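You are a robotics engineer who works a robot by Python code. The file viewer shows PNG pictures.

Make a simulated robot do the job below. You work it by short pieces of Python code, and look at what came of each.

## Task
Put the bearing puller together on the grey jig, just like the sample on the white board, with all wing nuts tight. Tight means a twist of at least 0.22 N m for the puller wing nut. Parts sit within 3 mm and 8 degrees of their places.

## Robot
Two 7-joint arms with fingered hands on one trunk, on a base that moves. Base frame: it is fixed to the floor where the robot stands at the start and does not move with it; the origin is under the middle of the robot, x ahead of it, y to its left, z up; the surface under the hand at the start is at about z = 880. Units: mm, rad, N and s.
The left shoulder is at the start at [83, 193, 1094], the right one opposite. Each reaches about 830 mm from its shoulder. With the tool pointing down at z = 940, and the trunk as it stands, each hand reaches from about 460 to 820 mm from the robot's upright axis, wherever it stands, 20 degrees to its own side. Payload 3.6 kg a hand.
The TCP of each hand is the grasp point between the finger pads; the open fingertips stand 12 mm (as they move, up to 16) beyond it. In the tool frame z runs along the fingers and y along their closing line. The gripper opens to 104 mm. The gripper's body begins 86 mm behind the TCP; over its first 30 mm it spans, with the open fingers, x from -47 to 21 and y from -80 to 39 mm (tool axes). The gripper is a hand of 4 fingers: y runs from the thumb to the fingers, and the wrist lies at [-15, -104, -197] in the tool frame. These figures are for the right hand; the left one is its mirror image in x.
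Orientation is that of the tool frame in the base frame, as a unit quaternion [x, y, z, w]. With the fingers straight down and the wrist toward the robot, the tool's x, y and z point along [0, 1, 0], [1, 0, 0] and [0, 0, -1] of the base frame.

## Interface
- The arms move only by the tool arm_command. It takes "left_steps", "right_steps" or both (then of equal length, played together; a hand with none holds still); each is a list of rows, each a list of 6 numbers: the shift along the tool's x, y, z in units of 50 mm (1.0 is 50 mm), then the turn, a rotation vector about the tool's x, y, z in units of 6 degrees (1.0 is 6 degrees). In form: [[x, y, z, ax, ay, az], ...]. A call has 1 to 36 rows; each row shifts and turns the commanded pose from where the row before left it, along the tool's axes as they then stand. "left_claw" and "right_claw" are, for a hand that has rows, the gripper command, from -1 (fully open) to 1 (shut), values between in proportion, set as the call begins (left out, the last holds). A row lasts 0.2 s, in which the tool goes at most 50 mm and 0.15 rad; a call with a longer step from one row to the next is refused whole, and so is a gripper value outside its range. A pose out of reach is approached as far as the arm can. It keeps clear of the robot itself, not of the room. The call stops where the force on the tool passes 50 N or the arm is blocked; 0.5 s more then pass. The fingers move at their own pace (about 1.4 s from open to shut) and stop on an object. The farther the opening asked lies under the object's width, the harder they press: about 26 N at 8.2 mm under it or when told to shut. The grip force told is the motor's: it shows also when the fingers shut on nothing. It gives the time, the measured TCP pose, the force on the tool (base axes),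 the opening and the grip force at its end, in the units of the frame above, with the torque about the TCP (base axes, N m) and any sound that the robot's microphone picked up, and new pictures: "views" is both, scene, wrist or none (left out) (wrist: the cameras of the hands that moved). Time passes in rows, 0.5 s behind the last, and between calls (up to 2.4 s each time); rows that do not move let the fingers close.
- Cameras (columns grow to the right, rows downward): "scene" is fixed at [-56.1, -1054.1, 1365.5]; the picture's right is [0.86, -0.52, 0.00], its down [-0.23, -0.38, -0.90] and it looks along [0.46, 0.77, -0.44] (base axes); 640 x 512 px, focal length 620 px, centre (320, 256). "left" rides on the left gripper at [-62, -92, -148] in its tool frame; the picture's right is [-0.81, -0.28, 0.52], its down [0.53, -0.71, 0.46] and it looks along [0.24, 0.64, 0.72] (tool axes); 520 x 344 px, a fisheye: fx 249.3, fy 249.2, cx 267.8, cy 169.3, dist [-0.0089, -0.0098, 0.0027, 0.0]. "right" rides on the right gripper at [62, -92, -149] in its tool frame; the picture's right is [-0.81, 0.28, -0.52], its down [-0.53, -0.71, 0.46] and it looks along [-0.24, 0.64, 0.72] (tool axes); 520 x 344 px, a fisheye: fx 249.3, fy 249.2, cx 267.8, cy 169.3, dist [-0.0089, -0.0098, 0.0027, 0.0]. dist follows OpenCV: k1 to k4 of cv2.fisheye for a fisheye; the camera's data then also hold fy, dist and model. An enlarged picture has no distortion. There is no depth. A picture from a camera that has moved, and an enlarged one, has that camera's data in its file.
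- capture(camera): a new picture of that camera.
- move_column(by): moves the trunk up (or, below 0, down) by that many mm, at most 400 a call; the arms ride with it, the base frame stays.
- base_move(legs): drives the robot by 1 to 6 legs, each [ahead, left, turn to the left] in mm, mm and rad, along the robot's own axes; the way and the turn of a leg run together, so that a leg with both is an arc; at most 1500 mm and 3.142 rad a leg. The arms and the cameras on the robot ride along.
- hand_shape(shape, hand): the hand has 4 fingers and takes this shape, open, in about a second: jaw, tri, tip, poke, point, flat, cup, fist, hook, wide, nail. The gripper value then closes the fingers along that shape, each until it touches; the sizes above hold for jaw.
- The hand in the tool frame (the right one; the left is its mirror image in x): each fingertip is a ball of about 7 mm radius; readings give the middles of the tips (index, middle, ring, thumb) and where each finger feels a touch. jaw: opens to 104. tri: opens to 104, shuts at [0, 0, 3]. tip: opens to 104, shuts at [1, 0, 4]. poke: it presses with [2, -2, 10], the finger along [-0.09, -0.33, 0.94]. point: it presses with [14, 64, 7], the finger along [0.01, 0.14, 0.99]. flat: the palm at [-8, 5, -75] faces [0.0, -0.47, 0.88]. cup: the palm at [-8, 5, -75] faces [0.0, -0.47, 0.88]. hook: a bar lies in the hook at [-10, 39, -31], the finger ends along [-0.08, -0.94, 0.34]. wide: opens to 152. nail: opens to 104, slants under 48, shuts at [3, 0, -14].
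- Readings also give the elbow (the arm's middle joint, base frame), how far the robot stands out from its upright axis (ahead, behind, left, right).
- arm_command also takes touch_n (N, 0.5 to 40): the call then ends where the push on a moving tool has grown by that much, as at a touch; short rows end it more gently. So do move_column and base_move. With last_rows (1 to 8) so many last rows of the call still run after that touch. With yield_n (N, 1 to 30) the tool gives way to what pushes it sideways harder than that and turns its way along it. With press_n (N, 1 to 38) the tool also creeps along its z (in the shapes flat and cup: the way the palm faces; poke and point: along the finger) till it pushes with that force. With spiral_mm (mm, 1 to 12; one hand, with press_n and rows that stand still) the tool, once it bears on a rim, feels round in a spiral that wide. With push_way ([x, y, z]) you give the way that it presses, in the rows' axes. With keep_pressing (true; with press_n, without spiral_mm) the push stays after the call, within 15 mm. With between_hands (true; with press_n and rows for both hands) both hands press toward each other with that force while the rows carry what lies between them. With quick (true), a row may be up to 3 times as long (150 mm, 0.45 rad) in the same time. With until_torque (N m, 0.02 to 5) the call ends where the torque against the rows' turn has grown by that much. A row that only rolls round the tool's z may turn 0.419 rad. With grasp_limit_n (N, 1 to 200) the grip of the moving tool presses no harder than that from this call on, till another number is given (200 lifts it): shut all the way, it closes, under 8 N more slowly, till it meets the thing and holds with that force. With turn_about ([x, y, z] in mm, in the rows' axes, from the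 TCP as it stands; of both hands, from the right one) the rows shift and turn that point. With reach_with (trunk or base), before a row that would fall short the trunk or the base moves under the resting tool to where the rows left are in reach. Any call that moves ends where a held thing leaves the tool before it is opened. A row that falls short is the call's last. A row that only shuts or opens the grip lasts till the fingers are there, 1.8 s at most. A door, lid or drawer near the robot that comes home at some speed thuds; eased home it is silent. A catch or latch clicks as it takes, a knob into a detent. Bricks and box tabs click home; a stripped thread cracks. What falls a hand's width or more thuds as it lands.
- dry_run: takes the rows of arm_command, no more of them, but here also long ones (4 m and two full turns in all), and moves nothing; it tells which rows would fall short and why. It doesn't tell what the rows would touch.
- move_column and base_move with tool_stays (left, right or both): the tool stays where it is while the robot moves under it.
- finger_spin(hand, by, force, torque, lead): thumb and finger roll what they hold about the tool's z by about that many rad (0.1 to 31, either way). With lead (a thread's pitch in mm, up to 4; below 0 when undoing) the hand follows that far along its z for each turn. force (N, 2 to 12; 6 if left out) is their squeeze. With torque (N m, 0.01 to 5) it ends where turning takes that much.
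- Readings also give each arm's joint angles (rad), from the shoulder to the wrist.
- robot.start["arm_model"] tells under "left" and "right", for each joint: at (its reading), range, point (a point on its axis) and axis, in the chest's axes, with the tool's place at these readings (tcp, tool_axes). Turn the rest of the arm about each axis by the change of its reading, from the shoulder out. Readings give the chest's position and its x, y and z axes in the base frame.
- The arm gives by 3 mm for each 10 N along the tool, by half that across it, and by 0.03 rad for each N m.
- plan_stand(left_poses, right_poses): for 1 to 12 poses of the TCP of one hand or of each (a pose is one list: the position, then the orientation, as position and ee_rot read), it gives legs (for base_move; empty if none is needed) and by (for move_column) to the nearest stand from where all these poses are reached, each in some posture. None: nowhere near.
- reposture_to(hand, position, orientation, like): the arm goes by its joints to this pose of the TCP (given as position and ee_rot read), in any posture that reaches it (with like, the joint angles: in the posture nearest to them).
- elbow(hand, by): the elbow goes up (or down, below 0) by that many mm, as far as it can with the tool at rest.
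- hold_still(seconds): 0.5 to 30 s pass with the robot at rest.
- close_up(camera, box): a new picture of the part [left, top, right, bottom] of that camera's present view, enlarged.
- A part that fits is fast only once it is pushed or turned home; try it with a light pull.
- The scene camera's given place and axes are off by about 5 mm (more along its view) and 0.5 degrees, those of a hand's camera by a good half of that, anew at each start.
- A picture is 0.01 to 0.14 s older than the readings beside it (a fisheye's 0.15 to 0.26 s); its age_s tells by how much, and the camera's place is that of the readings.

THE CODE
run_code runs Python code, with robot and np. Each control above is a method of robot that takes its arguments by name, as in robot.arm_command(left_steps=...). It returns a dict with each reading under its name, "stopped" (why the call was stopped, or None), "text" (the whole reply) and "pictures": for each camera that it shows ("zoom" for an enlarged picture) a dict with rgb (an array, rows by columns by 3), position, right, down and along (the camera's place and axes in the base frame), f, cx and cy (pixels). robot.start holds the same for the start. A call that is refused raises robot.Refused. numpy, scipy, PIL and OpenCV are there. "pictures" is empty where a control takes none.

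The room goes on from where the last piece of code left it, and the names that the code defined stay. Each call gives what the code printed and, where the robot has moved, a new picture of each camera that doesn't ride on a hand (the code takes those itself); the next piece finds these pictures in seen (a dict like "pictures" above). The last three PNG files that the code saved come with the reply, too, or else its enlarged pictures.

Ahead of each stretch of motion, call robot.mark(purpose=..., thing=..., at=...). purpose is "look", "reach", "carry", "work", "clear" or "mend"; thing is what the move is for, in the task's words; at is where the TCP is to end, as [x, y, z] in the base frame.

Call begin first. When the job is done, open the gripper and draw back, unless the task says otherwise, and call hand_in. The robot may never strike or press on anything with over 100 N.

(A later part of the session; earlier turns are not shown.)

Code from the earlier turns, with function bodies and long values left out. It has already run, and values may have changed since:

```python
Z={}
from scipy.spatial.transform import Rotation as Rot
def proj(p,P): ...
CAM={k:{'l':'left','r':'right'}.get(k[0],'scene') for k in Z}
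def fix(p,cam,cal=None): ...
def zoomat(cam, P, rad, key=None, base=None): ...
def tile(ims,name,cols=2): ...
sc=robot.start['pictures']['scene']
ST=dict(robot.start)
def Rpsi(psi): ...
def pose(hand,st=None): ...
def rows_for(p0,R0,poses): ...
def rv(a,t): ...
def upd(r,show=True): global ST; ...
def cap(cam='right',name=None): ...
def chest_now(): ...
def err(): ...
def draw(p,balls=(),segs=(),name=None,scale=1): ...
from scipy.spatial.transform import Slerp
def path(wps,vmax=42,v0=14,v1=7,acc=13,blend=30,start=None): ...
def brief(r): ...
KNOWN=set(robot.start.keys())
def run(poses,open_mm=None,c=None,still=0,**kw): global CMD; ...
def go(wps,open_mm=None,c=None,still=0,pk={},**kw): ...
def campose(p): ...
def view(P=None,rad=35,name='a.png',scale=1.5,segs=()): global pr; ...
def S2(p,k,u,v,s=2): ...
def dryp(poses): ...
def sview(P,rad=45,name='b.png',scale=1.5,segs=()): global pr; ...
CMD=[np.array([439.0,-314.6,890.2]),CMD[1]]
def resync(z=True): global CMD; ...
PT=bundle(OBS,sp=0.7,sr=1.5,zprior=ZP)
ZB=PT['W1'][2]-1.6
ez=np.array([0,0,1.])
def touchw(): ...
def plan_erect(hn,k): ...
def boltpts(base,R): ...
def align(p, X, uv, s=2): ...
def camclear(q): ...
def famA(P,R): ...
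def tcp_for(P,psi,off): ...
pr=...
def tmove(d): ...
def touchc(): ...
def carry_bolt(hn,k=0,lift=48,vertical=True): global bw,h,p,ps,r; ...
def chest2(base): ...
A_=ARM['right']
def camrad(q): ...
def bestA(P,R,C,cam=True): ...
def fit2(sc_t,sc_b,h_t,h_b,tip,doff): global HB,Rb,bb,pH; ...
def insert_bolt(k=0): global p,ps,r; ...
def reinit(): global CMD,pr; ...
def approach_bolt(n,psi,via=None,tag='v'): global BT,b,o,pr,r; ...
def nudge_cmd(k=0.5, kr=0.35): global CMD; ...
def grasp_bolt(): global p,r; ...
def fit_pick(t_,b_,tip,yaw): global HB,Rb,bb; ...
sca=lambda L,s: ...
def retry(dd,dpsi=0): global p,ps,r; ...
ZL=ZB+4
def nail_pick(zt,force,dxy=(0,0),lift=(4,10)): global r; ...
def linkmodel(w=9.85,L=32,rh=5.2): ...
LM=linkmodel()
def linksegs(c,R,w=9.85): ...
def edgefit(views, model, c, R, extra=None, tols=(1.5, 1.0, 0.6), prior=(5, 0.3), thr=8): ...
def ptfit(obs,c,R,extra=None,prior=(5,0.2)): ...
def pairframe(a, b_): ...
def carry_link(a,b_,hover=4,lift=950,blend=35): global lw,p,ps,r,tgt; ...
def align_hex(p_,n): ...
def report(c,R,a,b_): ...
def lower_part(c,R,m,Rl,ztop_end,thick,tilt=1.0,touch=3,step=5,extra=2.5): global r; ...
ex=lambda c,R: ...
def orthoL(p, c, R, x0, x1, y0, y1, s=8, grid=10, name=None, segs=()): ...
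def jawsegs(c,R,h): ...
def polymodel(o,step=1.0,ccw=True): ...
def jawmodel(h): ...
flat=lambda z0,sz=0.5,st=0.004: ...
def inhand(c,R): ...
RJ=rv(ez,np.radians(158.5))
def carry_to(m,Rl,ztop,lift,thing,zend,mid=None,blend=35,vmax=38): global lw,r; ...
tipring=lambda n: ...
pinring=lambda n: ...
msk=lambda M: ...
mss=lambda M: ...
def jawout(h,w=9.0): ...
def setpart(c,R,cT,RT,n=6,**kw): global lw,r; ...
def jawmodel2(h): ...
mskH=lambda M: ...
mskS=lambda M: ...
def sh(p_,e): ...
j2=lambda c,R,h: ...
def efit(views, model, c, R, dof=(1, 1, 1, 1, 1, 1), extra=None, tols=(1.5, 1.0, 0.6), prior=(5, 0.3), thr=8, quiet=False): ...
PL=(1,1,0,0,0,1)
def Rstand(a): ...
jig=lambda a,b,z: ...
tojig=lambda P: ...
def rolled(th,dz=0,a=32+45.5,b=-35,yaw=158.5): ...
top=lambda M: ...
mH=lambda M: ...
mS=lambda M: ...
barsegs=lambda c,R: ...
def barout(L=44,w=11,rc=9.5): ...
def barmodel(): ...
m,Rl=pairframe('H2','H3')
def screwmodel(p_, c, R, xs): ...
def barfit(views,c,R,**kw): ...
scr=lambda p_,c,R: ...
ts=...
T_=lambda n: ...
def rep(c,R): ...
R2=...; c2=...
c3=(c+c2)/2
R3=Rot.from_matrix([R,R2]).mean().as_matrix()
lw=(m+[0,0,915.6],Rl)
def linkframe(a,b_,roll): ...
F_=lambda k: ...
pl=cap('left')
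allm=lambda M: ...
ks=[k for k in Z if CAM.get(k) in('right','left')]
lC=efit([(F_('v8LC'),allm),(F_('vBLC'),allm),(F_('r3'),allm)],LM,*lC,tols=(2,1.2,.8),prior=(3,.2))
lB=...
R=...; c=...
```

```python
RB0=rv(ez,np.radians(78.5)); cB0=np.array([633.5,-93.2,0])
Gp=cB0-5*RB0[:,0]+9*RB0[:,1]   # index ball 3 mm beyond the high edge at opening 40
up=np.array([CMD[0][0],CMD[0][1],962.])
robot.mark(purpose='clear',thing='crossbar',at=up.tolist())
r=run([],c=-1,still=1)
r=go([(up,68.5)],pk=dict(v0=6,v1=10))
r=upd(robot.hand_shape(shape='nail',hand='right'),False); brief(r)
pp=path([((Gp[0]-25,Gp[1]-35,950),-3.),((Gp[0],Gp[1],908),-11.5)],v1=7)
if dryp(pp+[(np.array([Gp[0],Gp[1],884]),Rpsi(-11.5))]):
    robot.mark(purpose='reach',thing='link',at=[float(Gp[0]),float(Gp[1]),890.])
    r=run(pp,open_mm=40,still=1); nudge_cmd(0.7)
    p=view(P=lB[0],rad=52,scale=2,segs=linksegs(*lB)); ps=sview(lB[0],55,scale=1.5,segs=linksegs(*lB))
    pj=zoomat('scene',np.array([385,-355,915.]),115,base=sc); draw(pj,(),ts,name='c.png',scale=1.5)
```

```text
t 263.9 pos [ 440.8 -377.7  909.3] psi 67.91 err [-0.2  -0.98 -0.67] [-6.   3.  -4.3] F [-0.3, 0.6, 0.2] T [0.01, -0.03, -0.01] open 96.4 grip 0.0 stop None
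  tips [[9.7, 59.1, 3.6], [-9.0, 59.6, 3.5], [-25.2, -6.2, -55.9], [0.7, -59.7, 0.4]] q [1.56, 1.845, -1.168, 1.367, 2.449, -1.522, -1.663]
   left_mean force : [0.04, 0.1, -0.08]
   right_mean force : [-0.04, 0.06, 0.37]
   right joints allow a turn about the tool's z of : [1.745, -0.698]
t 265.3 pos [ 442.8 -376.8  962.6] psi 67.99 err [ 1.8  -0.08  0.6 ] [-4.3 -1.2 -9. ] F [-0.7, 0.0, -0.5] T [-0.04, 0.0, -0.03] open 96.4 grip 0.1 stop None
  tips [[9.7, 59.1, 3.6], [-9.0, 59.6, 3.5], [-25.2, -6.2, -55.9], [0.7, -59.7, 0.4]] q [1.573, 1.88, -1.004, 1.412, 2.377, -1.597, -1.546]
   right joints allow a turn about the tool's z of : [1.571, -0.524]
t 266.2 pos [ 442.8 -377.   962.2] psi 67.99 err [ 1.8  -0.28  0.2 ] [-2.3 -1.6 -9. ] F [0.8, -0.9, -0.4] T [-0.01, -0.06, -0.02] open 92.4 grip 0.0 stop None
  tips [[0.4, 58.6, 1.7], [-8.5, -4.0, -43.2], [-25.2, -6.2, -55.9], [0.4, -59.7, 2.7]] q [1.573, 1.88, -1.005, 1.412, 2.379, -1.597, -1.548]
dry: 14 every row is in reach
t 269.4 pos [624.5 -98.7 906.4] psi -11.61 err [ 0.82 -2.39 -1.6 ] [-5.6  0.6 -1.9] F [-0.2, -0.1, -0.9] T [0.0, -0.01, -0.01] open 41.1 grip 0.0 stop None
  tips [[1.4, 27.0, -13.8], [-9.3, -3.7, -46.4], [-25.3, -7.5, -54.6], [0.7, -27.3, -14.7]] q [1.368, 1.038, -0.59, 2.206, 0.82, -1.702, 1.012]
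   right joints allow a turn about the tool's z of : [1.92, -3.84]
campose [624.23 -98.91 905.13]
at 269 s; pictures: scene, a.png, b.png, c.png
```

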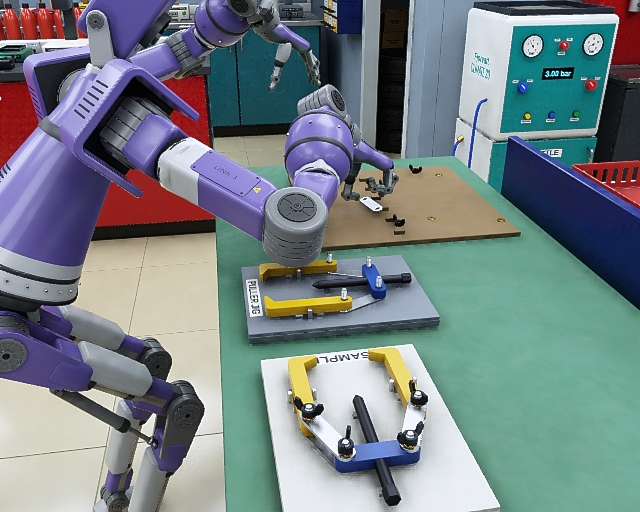

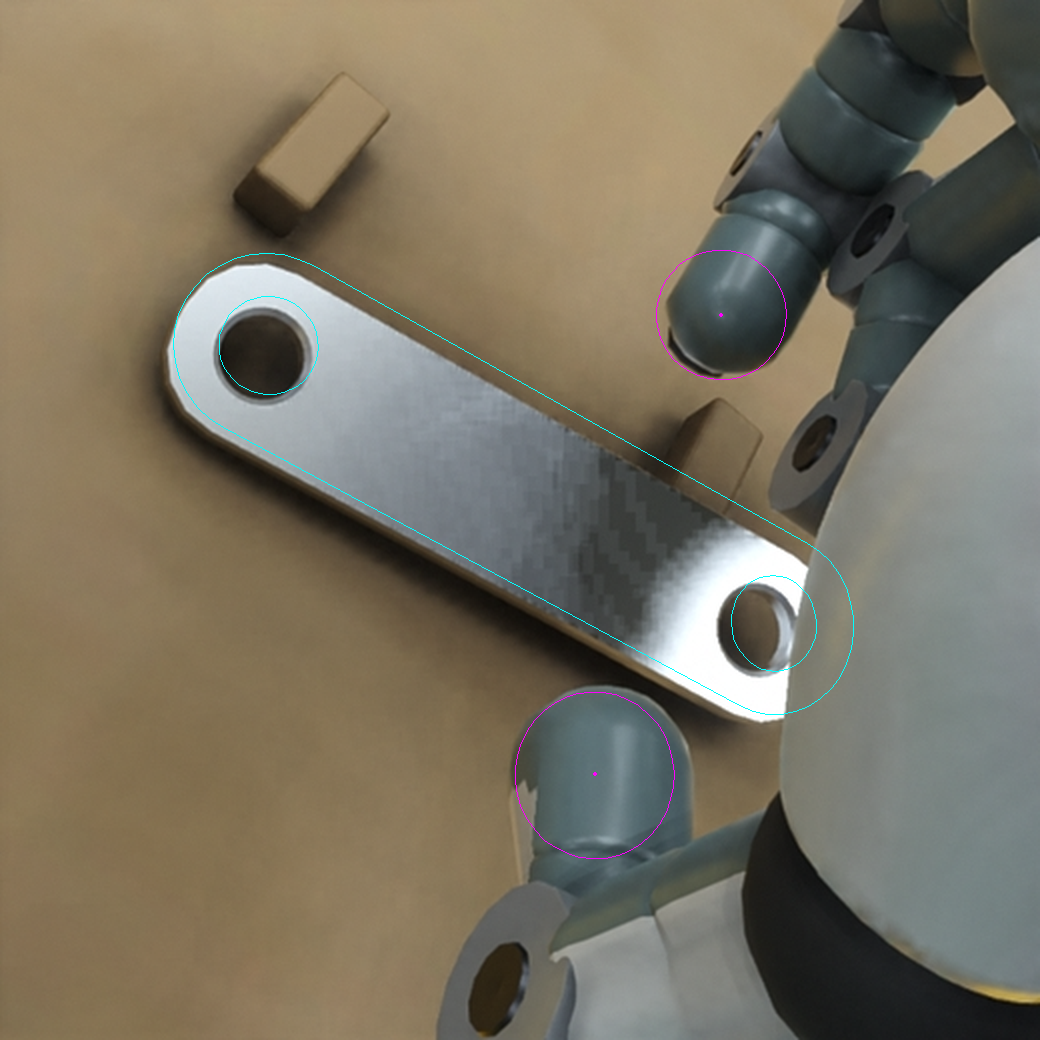

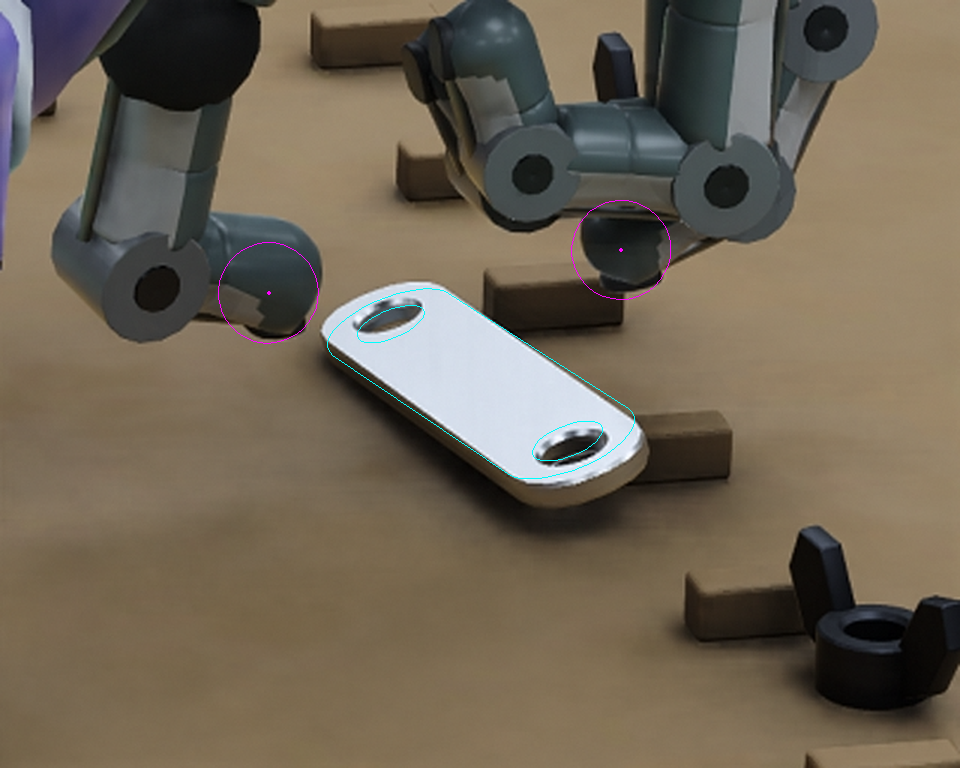

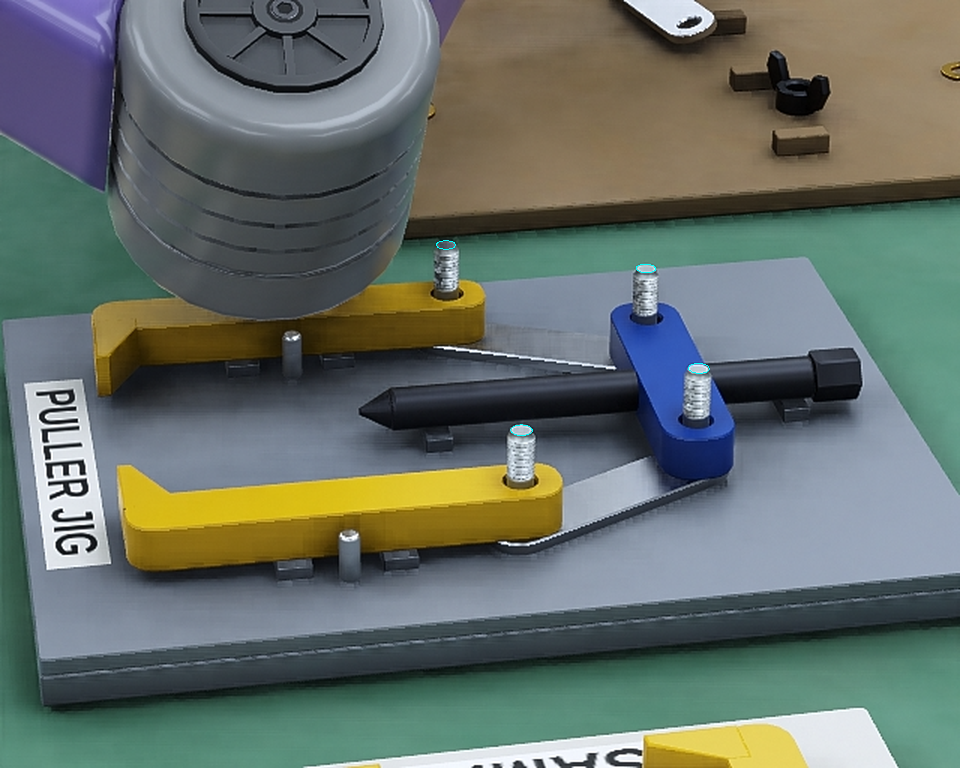

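```python
p0=CMD[0].copy(); R0=CMD[1]; x_,y_=R0[:,0],R0[:,1]; zp=890.2
P1_=np.array([p0[0],p0[1],zp])+0.5*y_
pp=[(P1_+[0,0,10],R0),(P1_+[0,0,3],R0),(P1_,R0),(P1_-3.5*y_,R0),(P1_-7*y_,R0),(P1_-9*y_,R0),(P1_-5*y_+2*x_+[0,0,1.5],R0),(P1_+0*y_+8*x_+[0,0,2.5],R0),(P1_+3*y_+13*x_+[0,0,2.5],R0)]
robot.mark(purpose='work',thing='link',at=(P1_-9*y_).tolist())
r=run(pp,still=1,touch_n=6)
lf=(cB0+4*RB0[:,1]+[0,0,ZL],RB0)
p=view(P=lf[0],rad=52,scale=2,segs=linksegs(*lf)); ps=sview(lf[0],55,scale=1.5,segs=linksegs(*lf))
```

```text
t 272.0 pos [630.3 -86.3 891. ] psi -11.61 err [67.62 96.29 -1.84] [ -14.9    4.7 -244.5] F [-0.6, -0.4, 0.1] T [0.0, 0.0, -0.01] open 41.1 grip 0.2 stop None
  tips [[1.4, 27.0, -13.8], [-9.3, -3.7, -46.4], [-25.3, -7.5, -54.6], [0.7, -27.3, -14.7]] q [1.358, 0.99, -0.623, 2.189, 0.763, -1.696, 1.021]
   right joints allow a turn about the tool's z of : [1.92, -3.84]
campose [630.09 -86.12 892.66]
at 272 s; pictures: scene, a.png, b.png
```

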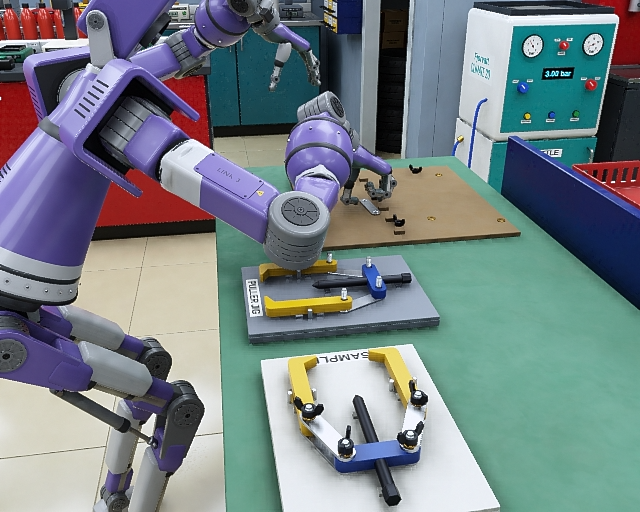

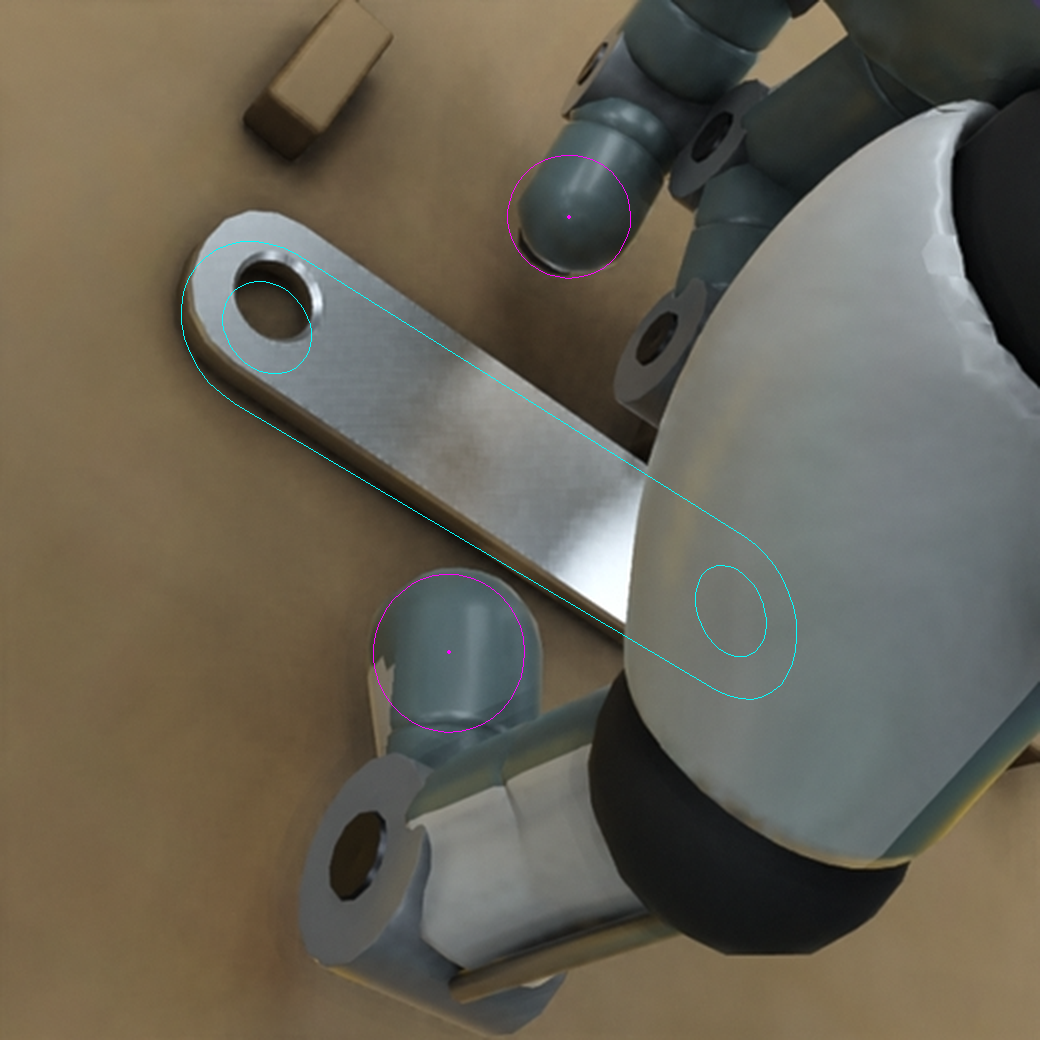

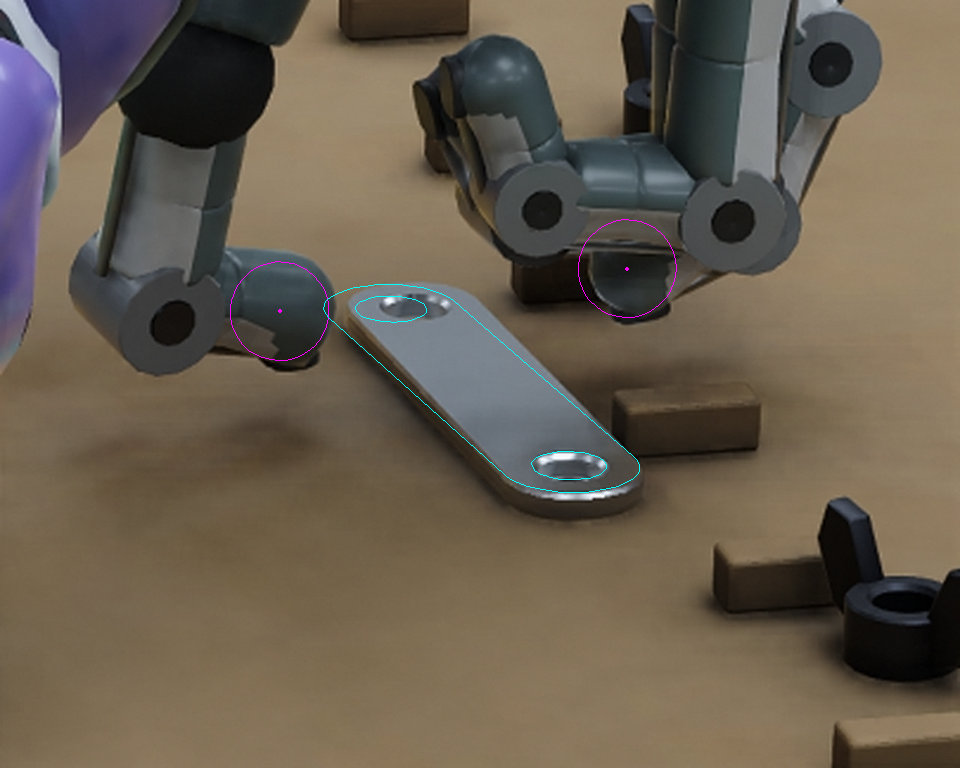

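```python
def nudge_cmd(k=0.5,kr=0.35):
    global CMD,pr
    pr=cap('right'); P1,R1=pose('right'); P2,R2=campose(pr); Rm=Rot.from_matrix([R1,R2]).mean().as_matrix()
    CMD=[CMD[0]+k*((P1+P2)/2-CMD[0]),Rot.from_rotvec(kr*Rot.from_matrix(Rm@CMD[1].T).as_rotvec()).as_matrix()@CMD[1]]
reinit(); CMD[1]=Rot.from_matrix([CMD[1],Rpsi(-11.5)]).mean().as_matrix()
c,R=ptfit([S2(p,(32,0,0),278,296),S2(ps,(32,0,0),415,306,1.5),S2(ps,(-32,0,0),570,466,1.5)],*lf,extra=lambda c,R:[(c[2]-ZL)/.1,R[2,0]/.001,R[2,1]/.001])
c,R=efit([(p,lambda M:M[:,0]>-8)],LM,c*[1,1,0]+[0,0,ZL],rv(ez,np.arctan2(R[1,0],R[0,0])),dof=PL,tols=(2,1.2,.6)); H=inhand(c,R)
yw=np.degrees(np.arctan2(R[1,0],R[0,0])); P_,R_=campose(pr); d=R_.T@(c+9*R[:,0]-P_); print(d,yw)
draw(p,(),linksegs(c,R),name='a.png',scale=1.5); lk=(c,R)
```

```text
reinit [630.3 -86.3 891. ] [630.09 -86.12 892.66] -11.540628429774493 [-0.01  0.   -1.  ]
fit [631.86 -92.43 894.86] yaw 75.34 pitch 0.0 roll 0.0 med 0.09 [76]
in hand [-5.85  2.99 -2.16] [-0.31  6.54 55.54]
[ 3.14  3.49 -2.22] 75.34338175428476
at 272 s; pictures: a.png
```

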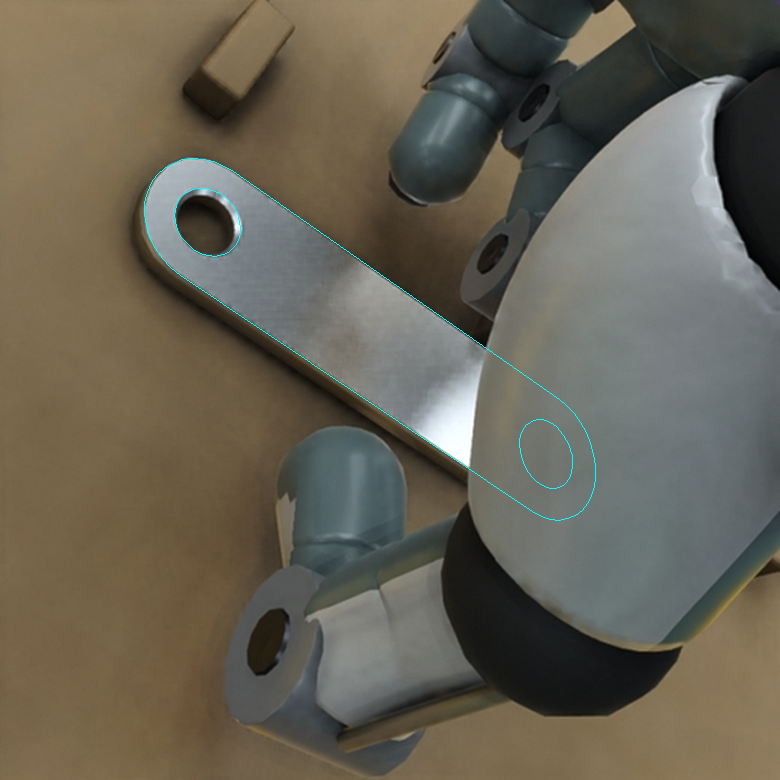

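```python
def nail_pick2(Pxy,Rg,zt,force,open_mm,lift=(4,10)):
    global r
    z0=CMD[0][2]; zs=[z0-0.5]+[z for z in (zt+4,zt+2,zt+0.5,zt-1,zt-2.5,zt-4) if z<z0-1.5]
    r=run([(np.array([Pxy[0],Pxy[1],z]),Rg) for z in zs],touch_n=2,open_mm=open_mm)
    if r['stopped']: resync()
    r=run([],c=1,still=1,grasp_limit_n=force,press_n=3); resync()
    if r['right_finger_force']<0.6*force: r=run([],c=1,still=1,press_n=3); resync()
    if lift: r=run([(CMD[0]+[0,0,z],CMD[1]) for z in lift],still=1)
G=tmove((d[0],d[1]+0.5,0)); robot.mark(purpose='reach',thing='link',at=[float(G[0]),float(G[1]),883.6])
nail_pick2(G,Rpsi(yw-90),883.6,7,31)
pr=cap('right'); P_,R_=campose(pr); lw=(P_+R_@np.array([-9,-0.5,-11.2]),R_@np.diag([1.,-1,-1]))
p=view(P=lw[0]+12*lw[1][:,0],rad=38,scale=2,segs=linksegs(*lw)); ps=sview(lw[0],50,scale=2,segs=linksegs(*lw))
```

```text
t 274.3 pos [636.8 -87.2 889.5] psi -15.27 err [ 2.07 -3.27  9.9 ] [-11.4 -11.4 -10.8] F [0.3, -0.2, 0.2] T [0.02, -0.02, 0.01] open 31.4 grip 0.1 stop stopped in row 6 (right hand): the arm was blocked (forearm on something outside); the commanded pose is now the measured one
  tips [[1.6, 22.9, -13.6], [-9.3, -3.7, -46.4], [-25.0, -6.9, -56.8], [2.1, -24.3, -15.3]] q [1.417, 0.993, -0.707, 2.173, 0.733, -1.705, 1.103]
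   right joints allow a turn about the tool's z of : [1.92, -3.84]
   the right forearm leant on something, up to 55 N : 
   hardest press of base, trunk or arm so far : 54 N
   stops so far : 1
   stopped in row 6 (right hand) : the arm was blocked (forearm on something outside); the commanded pose is now the measured one
t 276.2 pos [636.9 -87.4 888.1] psi -15.27 err [ 2.17 -3.47 -1.4 ] [-11.4 -11.4 -10.8] F [-0.4, 0.9, 0.2] T [0.02, -0.01, -0.03] open 0.0 grip 5.5 stop None
  tips [[3.7, 4.5, -12.9], [-9.0, -3.3, -48.3], [-25.0, -6.9, -56.8], [2.4, -7.2, -13.3]] q [1.412, 0.993, -0.707, 2.171, 0.731, -1.702, 1.103]
   right joints allow a turn about the tool's z of : [1.92, -3.84]
   hardest press of base, trunk or arm so far : 54 N
   stops so far : 1
t 277.3 pos [638.4 -86.3 898.4] psi -15.27 err [ 3.67 -2.37  0.3 ] [-11.4 -11.4 -10.8] F [-0.1, -0.5, -0.1] T [-0.02, 0.0, 0.01] open 0.0 grip 7.0 stop None
  tips [[4.0, 3.4, -13.8], [-8.0, -3.8, -57.3], [-25.2, -6.0, -64.8], [1.7, -6.8, -14.6]] q [1.435, 0.988, -0.696, 2.173, 0.75, -1.726, 1.094]
   right joints allow a turn about the tool's z of : [1.92, -3.84]
   hardest press of base, trunk or arm so far : 54 N
   stops so far : 1
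campose [636.73 -87.9  897.29]
at 277 s; hardest press of base, trunk or arm so far: 54 N; pictures: scene, a.png, b.png
```

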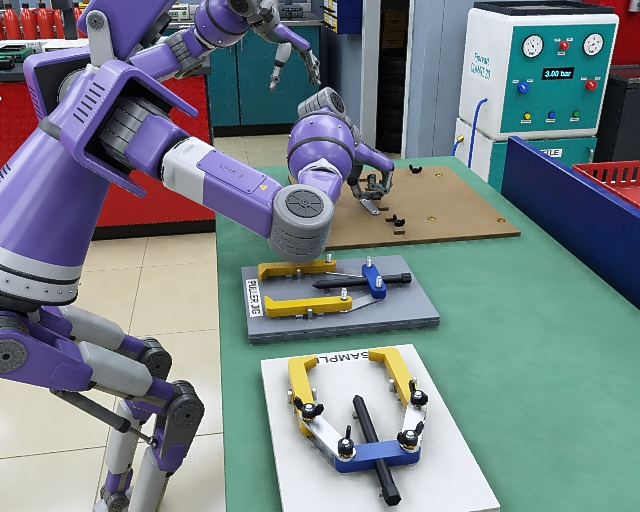

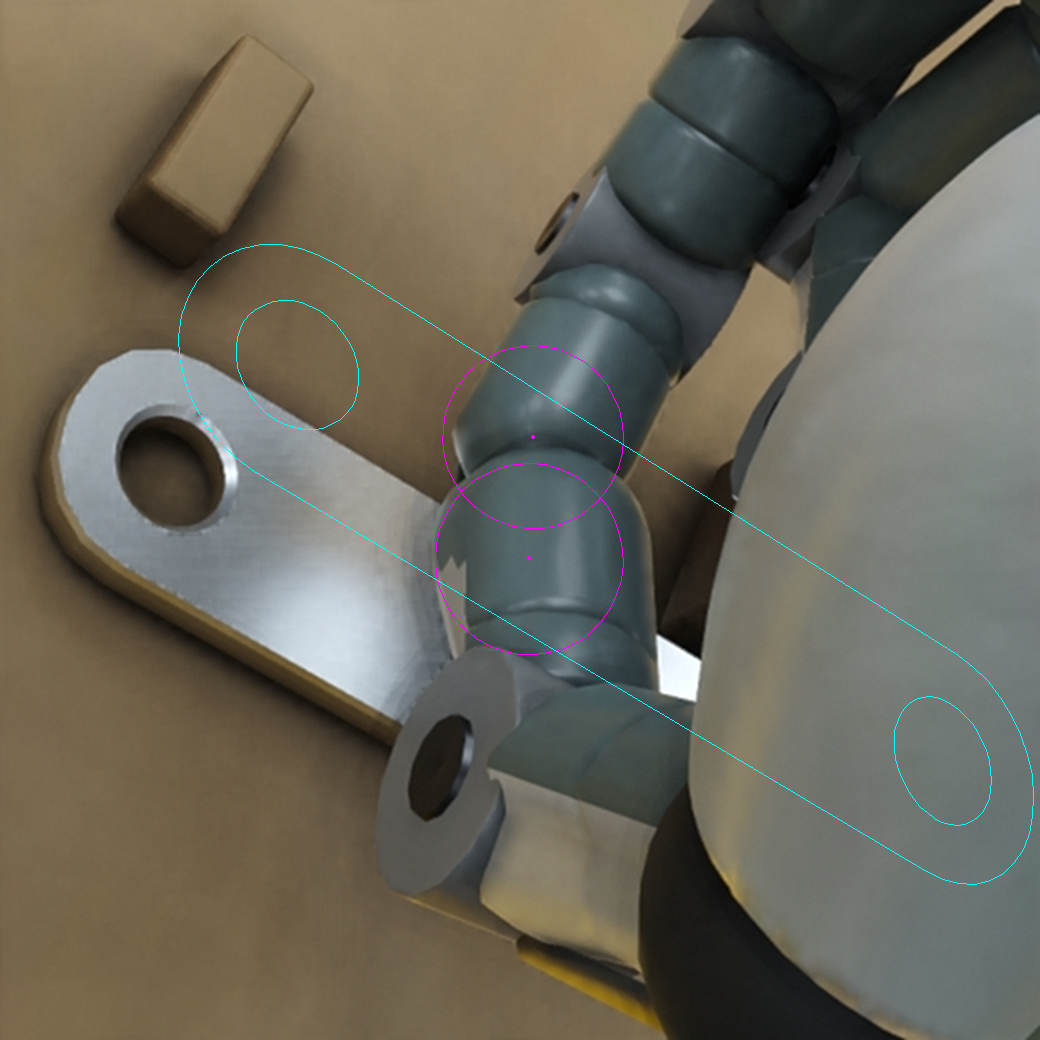

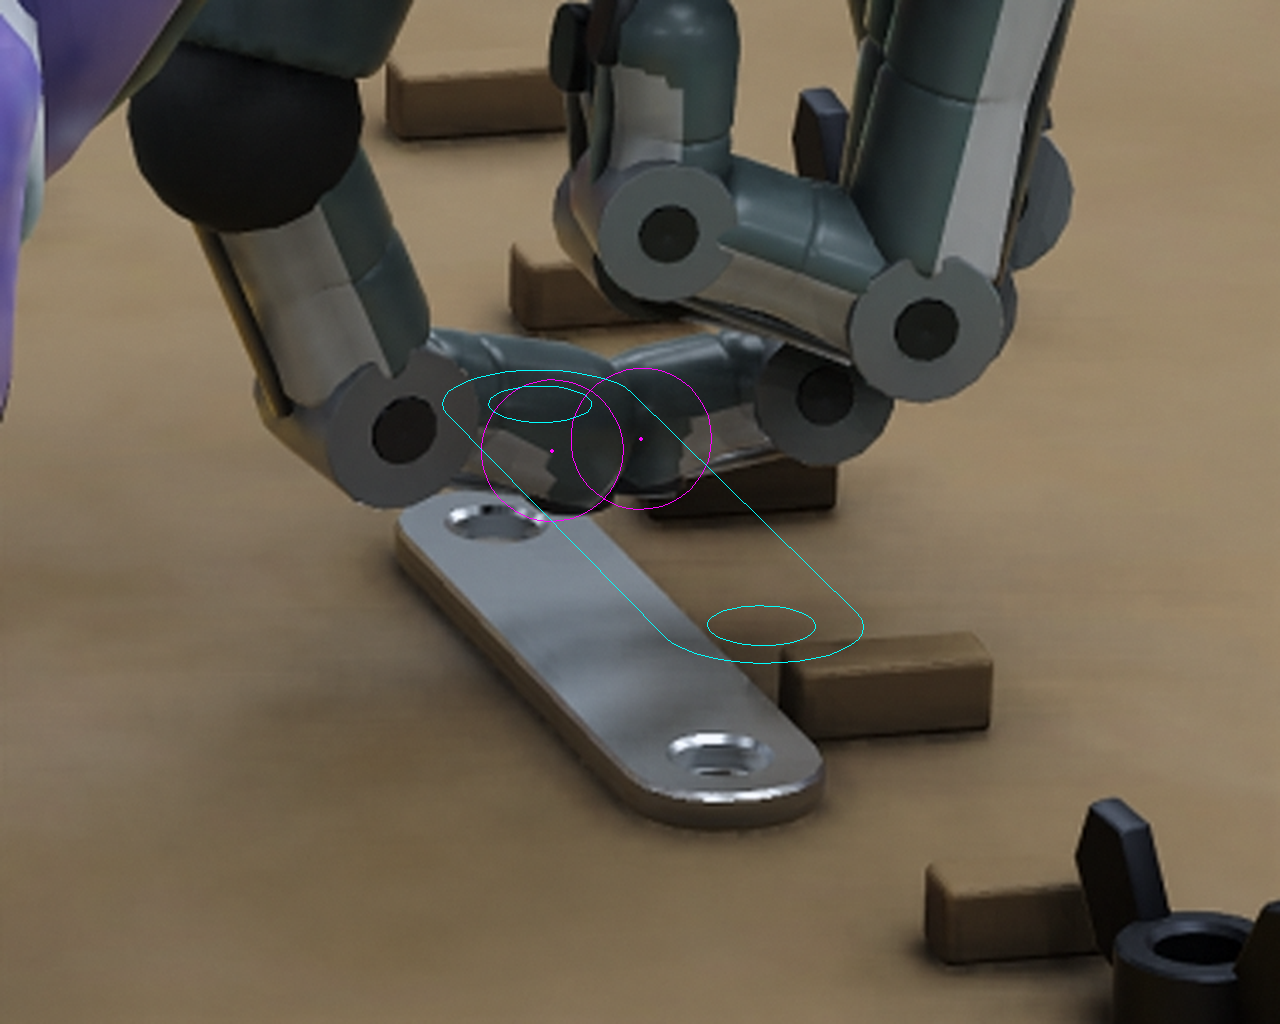

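```python
print(ST['right_elbow'],ST['chest position'])
robot.mark(purpose='mend',thing='link',at=CMD[0].tolist())
r=upd(robot.elbow(hand='right',by=110),False); brief(r); print(r['right_elbow'])
reinit()
pj=zoomat('scene',np.array([385,-355,915.]),115,base=sc); draw(pj,(),ts+jawsegs(PT['H1']*[1,1,0]+[0,0,915.6],RJ,1)+jawsegs(PT['H4']*[1,1,0]+[0,0,915.6],RJ,-1),name='c.png',scale=2)
```

```text
[366.4, -285.3, 983.7] [175.4, 152.2, 1103.3]
t 279.0 pos [638.4 -86.5 898.1] psi -15.27 err [ 3.67 -2.57  0.  ] [ -8.6 -11.7 -10.8] F [1.1, 0.4, 0.6] T [0.02, 0.0, -0.01] open 0.0 grip 7.1 stop None
  tips [[4.0, 3.4, -13.8], [-8.1, -2.1, -58.2], [-25.1, -3.8, -65.4], [1.7, -6.8, -14.6]] q [2.142, 1.157, -1.56, 2.171, 0.929, -1.426, 1.36]
   hardest press of base, trunk or arm so far : 54 N
   stops so far : 1
[362.1, -307.5, 1089.8]
reinit [638.4 -86.5 898.1] [636.68 -88.05 897.04] -15.258554367086358 [-0.01  0.01 -1.  ]
at 279 s; hardest press of base, trunk or arm so far: 54 N; pictures: scene, c.png
```

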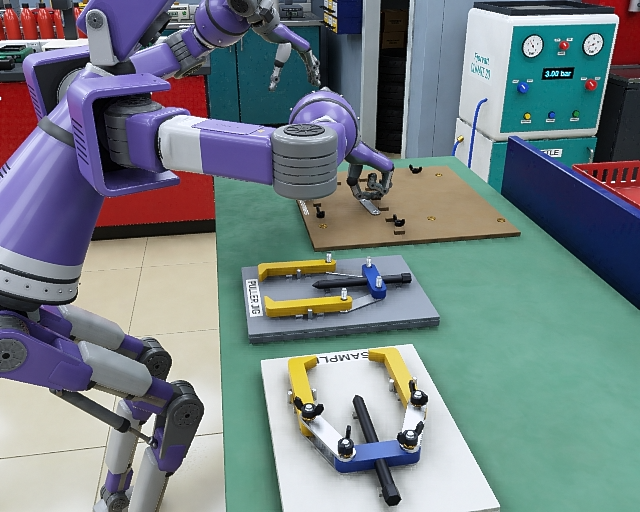

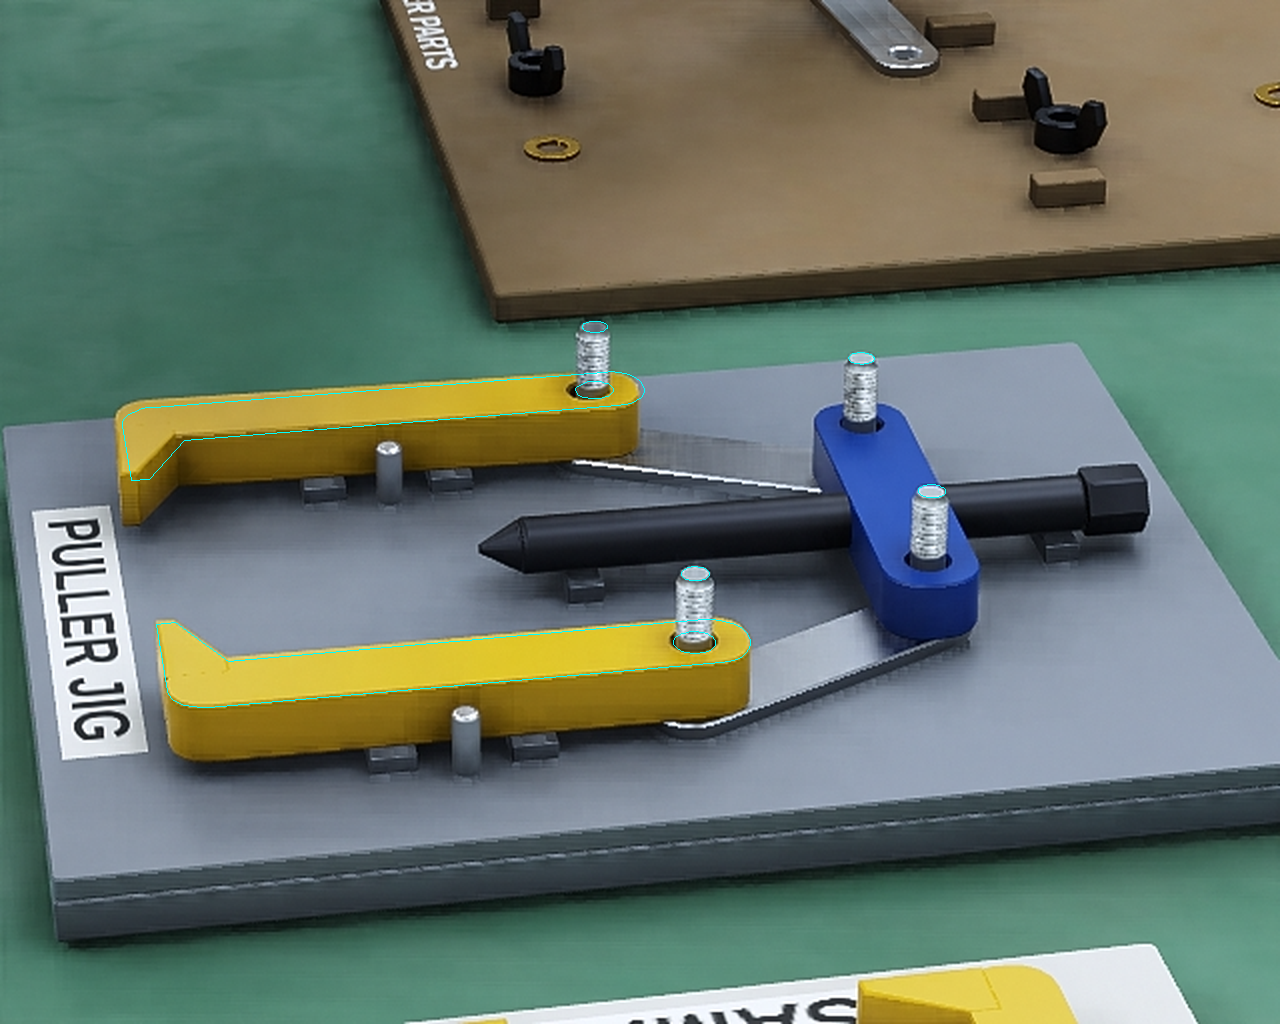

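```python
def fkA(q,C,c):
    s=A_; R=np.eye(3); t=np.zeros(3); ax=[];pt=[]
    for i in range(7):
        a=R@s.a[i]; p_=R@s.p[i]+t; ax.append(a); pt.append(p_)
        Ri=rv(s.a[i],q[i]-s.at[i]); t=t+R@(s.p[i]-Ri@s.p[i]); R=R@Ri
    tcp0=s.W-s.T@s.wt; P=R@tcp0+t
    J=np.array([np.r_[C@np.cross(a,P-p_),C@a] for a,p_ in zip(ax,pt)]).T
    return C@P+c,C@R@s.T,C@pt[3]+c,J
def simq(q,poses,C=None,k=0.0,qref=None):
    C,c=C or chest_now(); q=np.array(q,float); out=[]
    P0,R0,_,_=fkA(q,C,c)
    for P,R in poses:
        P=np.array(P,float); sl=Slerp([0,1],Rot.from_matrix([R0,R]))
        for f in (0.25,0.5,0.75,1,1):
            P_,R_,el,J=fkA(q,C,c); e=np.r_[(P0+f*(P-P0)-P_)/300,Rot.from_matrix(sl(f).as_matrix()@R_.T).as_rotvec()]; J=J.copy(); J[:3]/=300
            Ji=J.T@np.linalg.inv(J@J.T+1e-4*np.eye(6)); dq=Ji@e
            if k: dq+=k*(np.eye(7)-Ji@J)@((A_.lo+A_.hi)/2-q if qref is None else qref-q)
            q=q+dq
        P0,R0=P,R; out.append((q.copy(),fkA(q,C,c)[2]))
    return out
print(fkA(ST['right_joint angles'],*chest_now())[0],CMD[0],fkA(ST['right_joint angles'],*chest_now())[2],ST['right_elbow'])
tests=[([1.573,1.88,-1.005,1.412,2.379,-1.597,-1.548],(np.array([442,-377,962.]),Rpsi(68.5)),[((Gp[0]-25,Gp[1]-35,950),-3.),((Gp[0],Gp[1],908),-11.5)],[1.368,1.038,-0.59,2.206,0.82,-1.702,1.012]),
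([1.876,1.785,-1.206,1.244,2.187,-2.014,-1.953],(np.array([386.5,-408,955.]),Rpsi(93.7)),[((557,-113,975),0.),((587,-53,935),-17.4)],[1.74,1.051,-0.983,2.351,0.922,-1.813,1.396]),
([1.662,1.07,-1.019,2.363,0.836,-1.758,1.419],(np.array([587,-54,904.]),Rpsi(-17.4)),[((587,-54,968),-17.4),((335,-398,968),68.7),((335,-398,950),68.7)],[1.991,2.093,-1.374,1.501,2.29,-1.737,-1.667]),
([1.969,2.258,-1.307,2.098,2.342,-1.356,-1.279],(np.array([364,-265,956.]),Rpsi(63.4)),[((560,-220,975),35.),((785,-122,955),3.6),((799,-118,932),3.6)],[1.901,0.817,-1.044,1.339,1.063,-1.274,0.414])]
for q0,st,w,qe in tests:
    print('true',np.round(qe,2),fkA(qe,*chest_now())[2].round())
    for k in (0,0.01):
        o=simq(q0,path(w,start=st),k=k); print('  k',k,o[-1][0].round(2),o[-1][1].round(),round(min(x[1][2] for x in o)))
```

```text
[637.37 -86.72 897.94] [637.54 -87.28 897.57] [ 361.87 -307.12 1092.16] [362.1, -307.5, 1089.8]
true [ 1.37  1.04 -0.59  2.21  0.82 -1.7   1.01] [ 349. -294.  989.]
  k 0 [ 1.34  1.01 -0.54  2.21  0.81 -1.73  0.99] [ 350. -290.  980.] 980
  k 0.01 [ 1.32  1.   -0.52  2.21  0.8  -1.74  0.98] [ 351. -288.  976.] 976
true [ 1.74  1.05 -0.98  2.35  0.92 -1.81  1.4 ] [ 377. -291. 1038.]
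  k 0 [ 1.75  1.04 -0.96  2.35  0.94 -1.84  1.39] [ 379. -290. 1040.] 1040
  k 0.01 [ 1.48  0.89 -0.63  2.35  0.81 -2.02  1.23] [ 387. -264.  982.] 982
true [ 1.99  2.09 -1.37  1.5   2.29 -1.74 -1.67] [  82. -328. 1119.]
  k 0 [ 2.01  2.09 -1.36  1.5   2.28 -1.75 -1.65] [  81. -328. 1117.] 1034
  k 0.01 [ 1.9   2.11 -1.33  1.5   2.33 -1.71 -1.69] [  81. -326. 1132.] 1028
true [ 1.9   0.82 -1.04  1.34  1.06 -1.27  0.41] [ 436. -241. 1050.]
  k 0 [ 1.91  0.82 -1.05  1.34  1.07 -1.27  0.41] [ 436. -241. 1053.] 1053
  k 0.01 [ 1.75  0.73 -0.74  1.34  0.9  -1.4   0.32] [ 442. -223. 1017.] 1017
at 279 s; hardest press of base, trunk or arm so far: 54 N; pictures: none, as the robot has not moved
```

```python
def dryp(poses,emin=1025):
    r_=robot.dry_run(right_steps=rows_for(CMD[0],CMD[1],poses[:36])); t=r_['text'].split('\n')[0]
    o=simq(ST['right_joint angles'],poses); ze=min(x[1][2] for x in o); q=o[-1][0]
    print('dry:',len(poses),t[:260],'| elbow low %d end'%ze,o[-1][1].round(),'camrad %d'%camrad(q),'margin %.2f'%min(min((x[0]-A_.lo).min(),(A_.hi-x[0]).min()) for x in o))
    return t.startswith('every') and ze>emin
KNOWN|={'left_mean force','hardest press of base, trunk or arm so far','stops so far',"right joints allow a turn about the tool's z of"}
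def brief(r):
    p,R=pose('right'); psi=np.degrees(np.arctan2(R[1,1],R[0,1])); e=err()
    print('t',r['t'],'pos',p,'psi %.2f'%psi,'err',e[0],e[1].round(1),'F',r['right_force'],'T',r['right_ft_torque'],'open',r['right_opening'],'grip',r['right_finger_force'],'elbow z',r['right_elbow'][2],'stop',r['stopped'])
    print('  tips',r['right_fingertips'][0],r['right_fingertips'][3],'q',r['right_joint angles'])
    for k in r:
        if k not in KNOWN and not k.startswith('stopped in'): print('  ',k,':',r[k])
def nail_pick2(Pxy,Rg,zt,force,open_mm,lift=(4,10),pre=[]):
    global r
    z0=CMD[0][2]; zs=[z0-0.5]+[z for z in (zt+9,zt+4.5,zt+2,zt+0.5,zt-1,zt-2.5,zt-4) if z<z0-1.5]
    pp=pre+[(np.array([Pxy[0],Pxy[1],z]),Rg) for z in zs]
    if not dryp(pp): return False
    r=run(pp,touch_n=2,open_mm=open_mm)
    if r['stopped']:
        resync()
        if 'blocked' in r['stopped'] or CMD[0][2]>zt+2.6: print('stopped early'); return False
    r=run([],c=1,still=1,grasp_limit_n=force,press_n=3); resync()
    if r['right_finger_force']<0.6*force: r=run([],c=1,still=1,press_n=3); resync()
    if lift: r=run([(CMD[0]+[0,0,z],CMD[1]) for z in lift],still=1)
    return True
p=view(P=lk[0]+12*lk[1][:,0],rad=40,scale=2); ps=sview(lk[0],50,scale=2)
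c,R=efit([(ps,lambda M:M[:,0]<12)],LM,*lk,dof=PL,tols=(2,1.2,.6))
c,R=efit([(p,lambda M:M[:,0]>19)],LM,c,R,dof=(1,1,0,0,0,0),tols=(2,1.2,.6)); H=inhand(c,R)
yw=np.degrees(np.arctan2(R[1,0],R[0,0])); P_,R_=campose(pr); d=R_.T@(c+9*R[:,0]-P_); print(d,yw); lk=(c,R)
G=tmove((d[0],d[1]+0.5,0)); Rg=Rpsi(yw-90)
if abs(d[0])<5 and abs(d[1])<5 and nail_pick2(G,Rg,883.6,7,31,pre=[(np.array([G[0],G[1],CMD[0][2]]),Rg)]*2):
    pr=cap('right'); P_,R_=campose(pr); lw=(P_+R_@np.array([-9,-0.5,-11.2]),R_@np.diag([1.,-1,-1]))
    p=view(P=lw[0]+12*lw[1][:,0],rad=38,scale=2,segs=linksegs(*lw)); ps=sview(lw[0],50,scale=2,segs=linksegs(*lw))
```

```text
campose [636.68 -88.05 897.04]
fit [631.1  -93.22 894.86] yaw 75.20 pitch 0.0 roll 0.0 med 0.10 [59]
fit [629.04 -92.98 894.86] yaw 75.20 pitch 0.0 roll 0.0 med 0.08 [53]
in hand [-6.75 -6.09  2.16] [11.63  7.2  -7.77]
[ 2.25 -6.16  2.09] 75.19857199677323
at 279 s; hardest press of base, trunk or arm so far: 54 N; pictures: a.png, b.png
```

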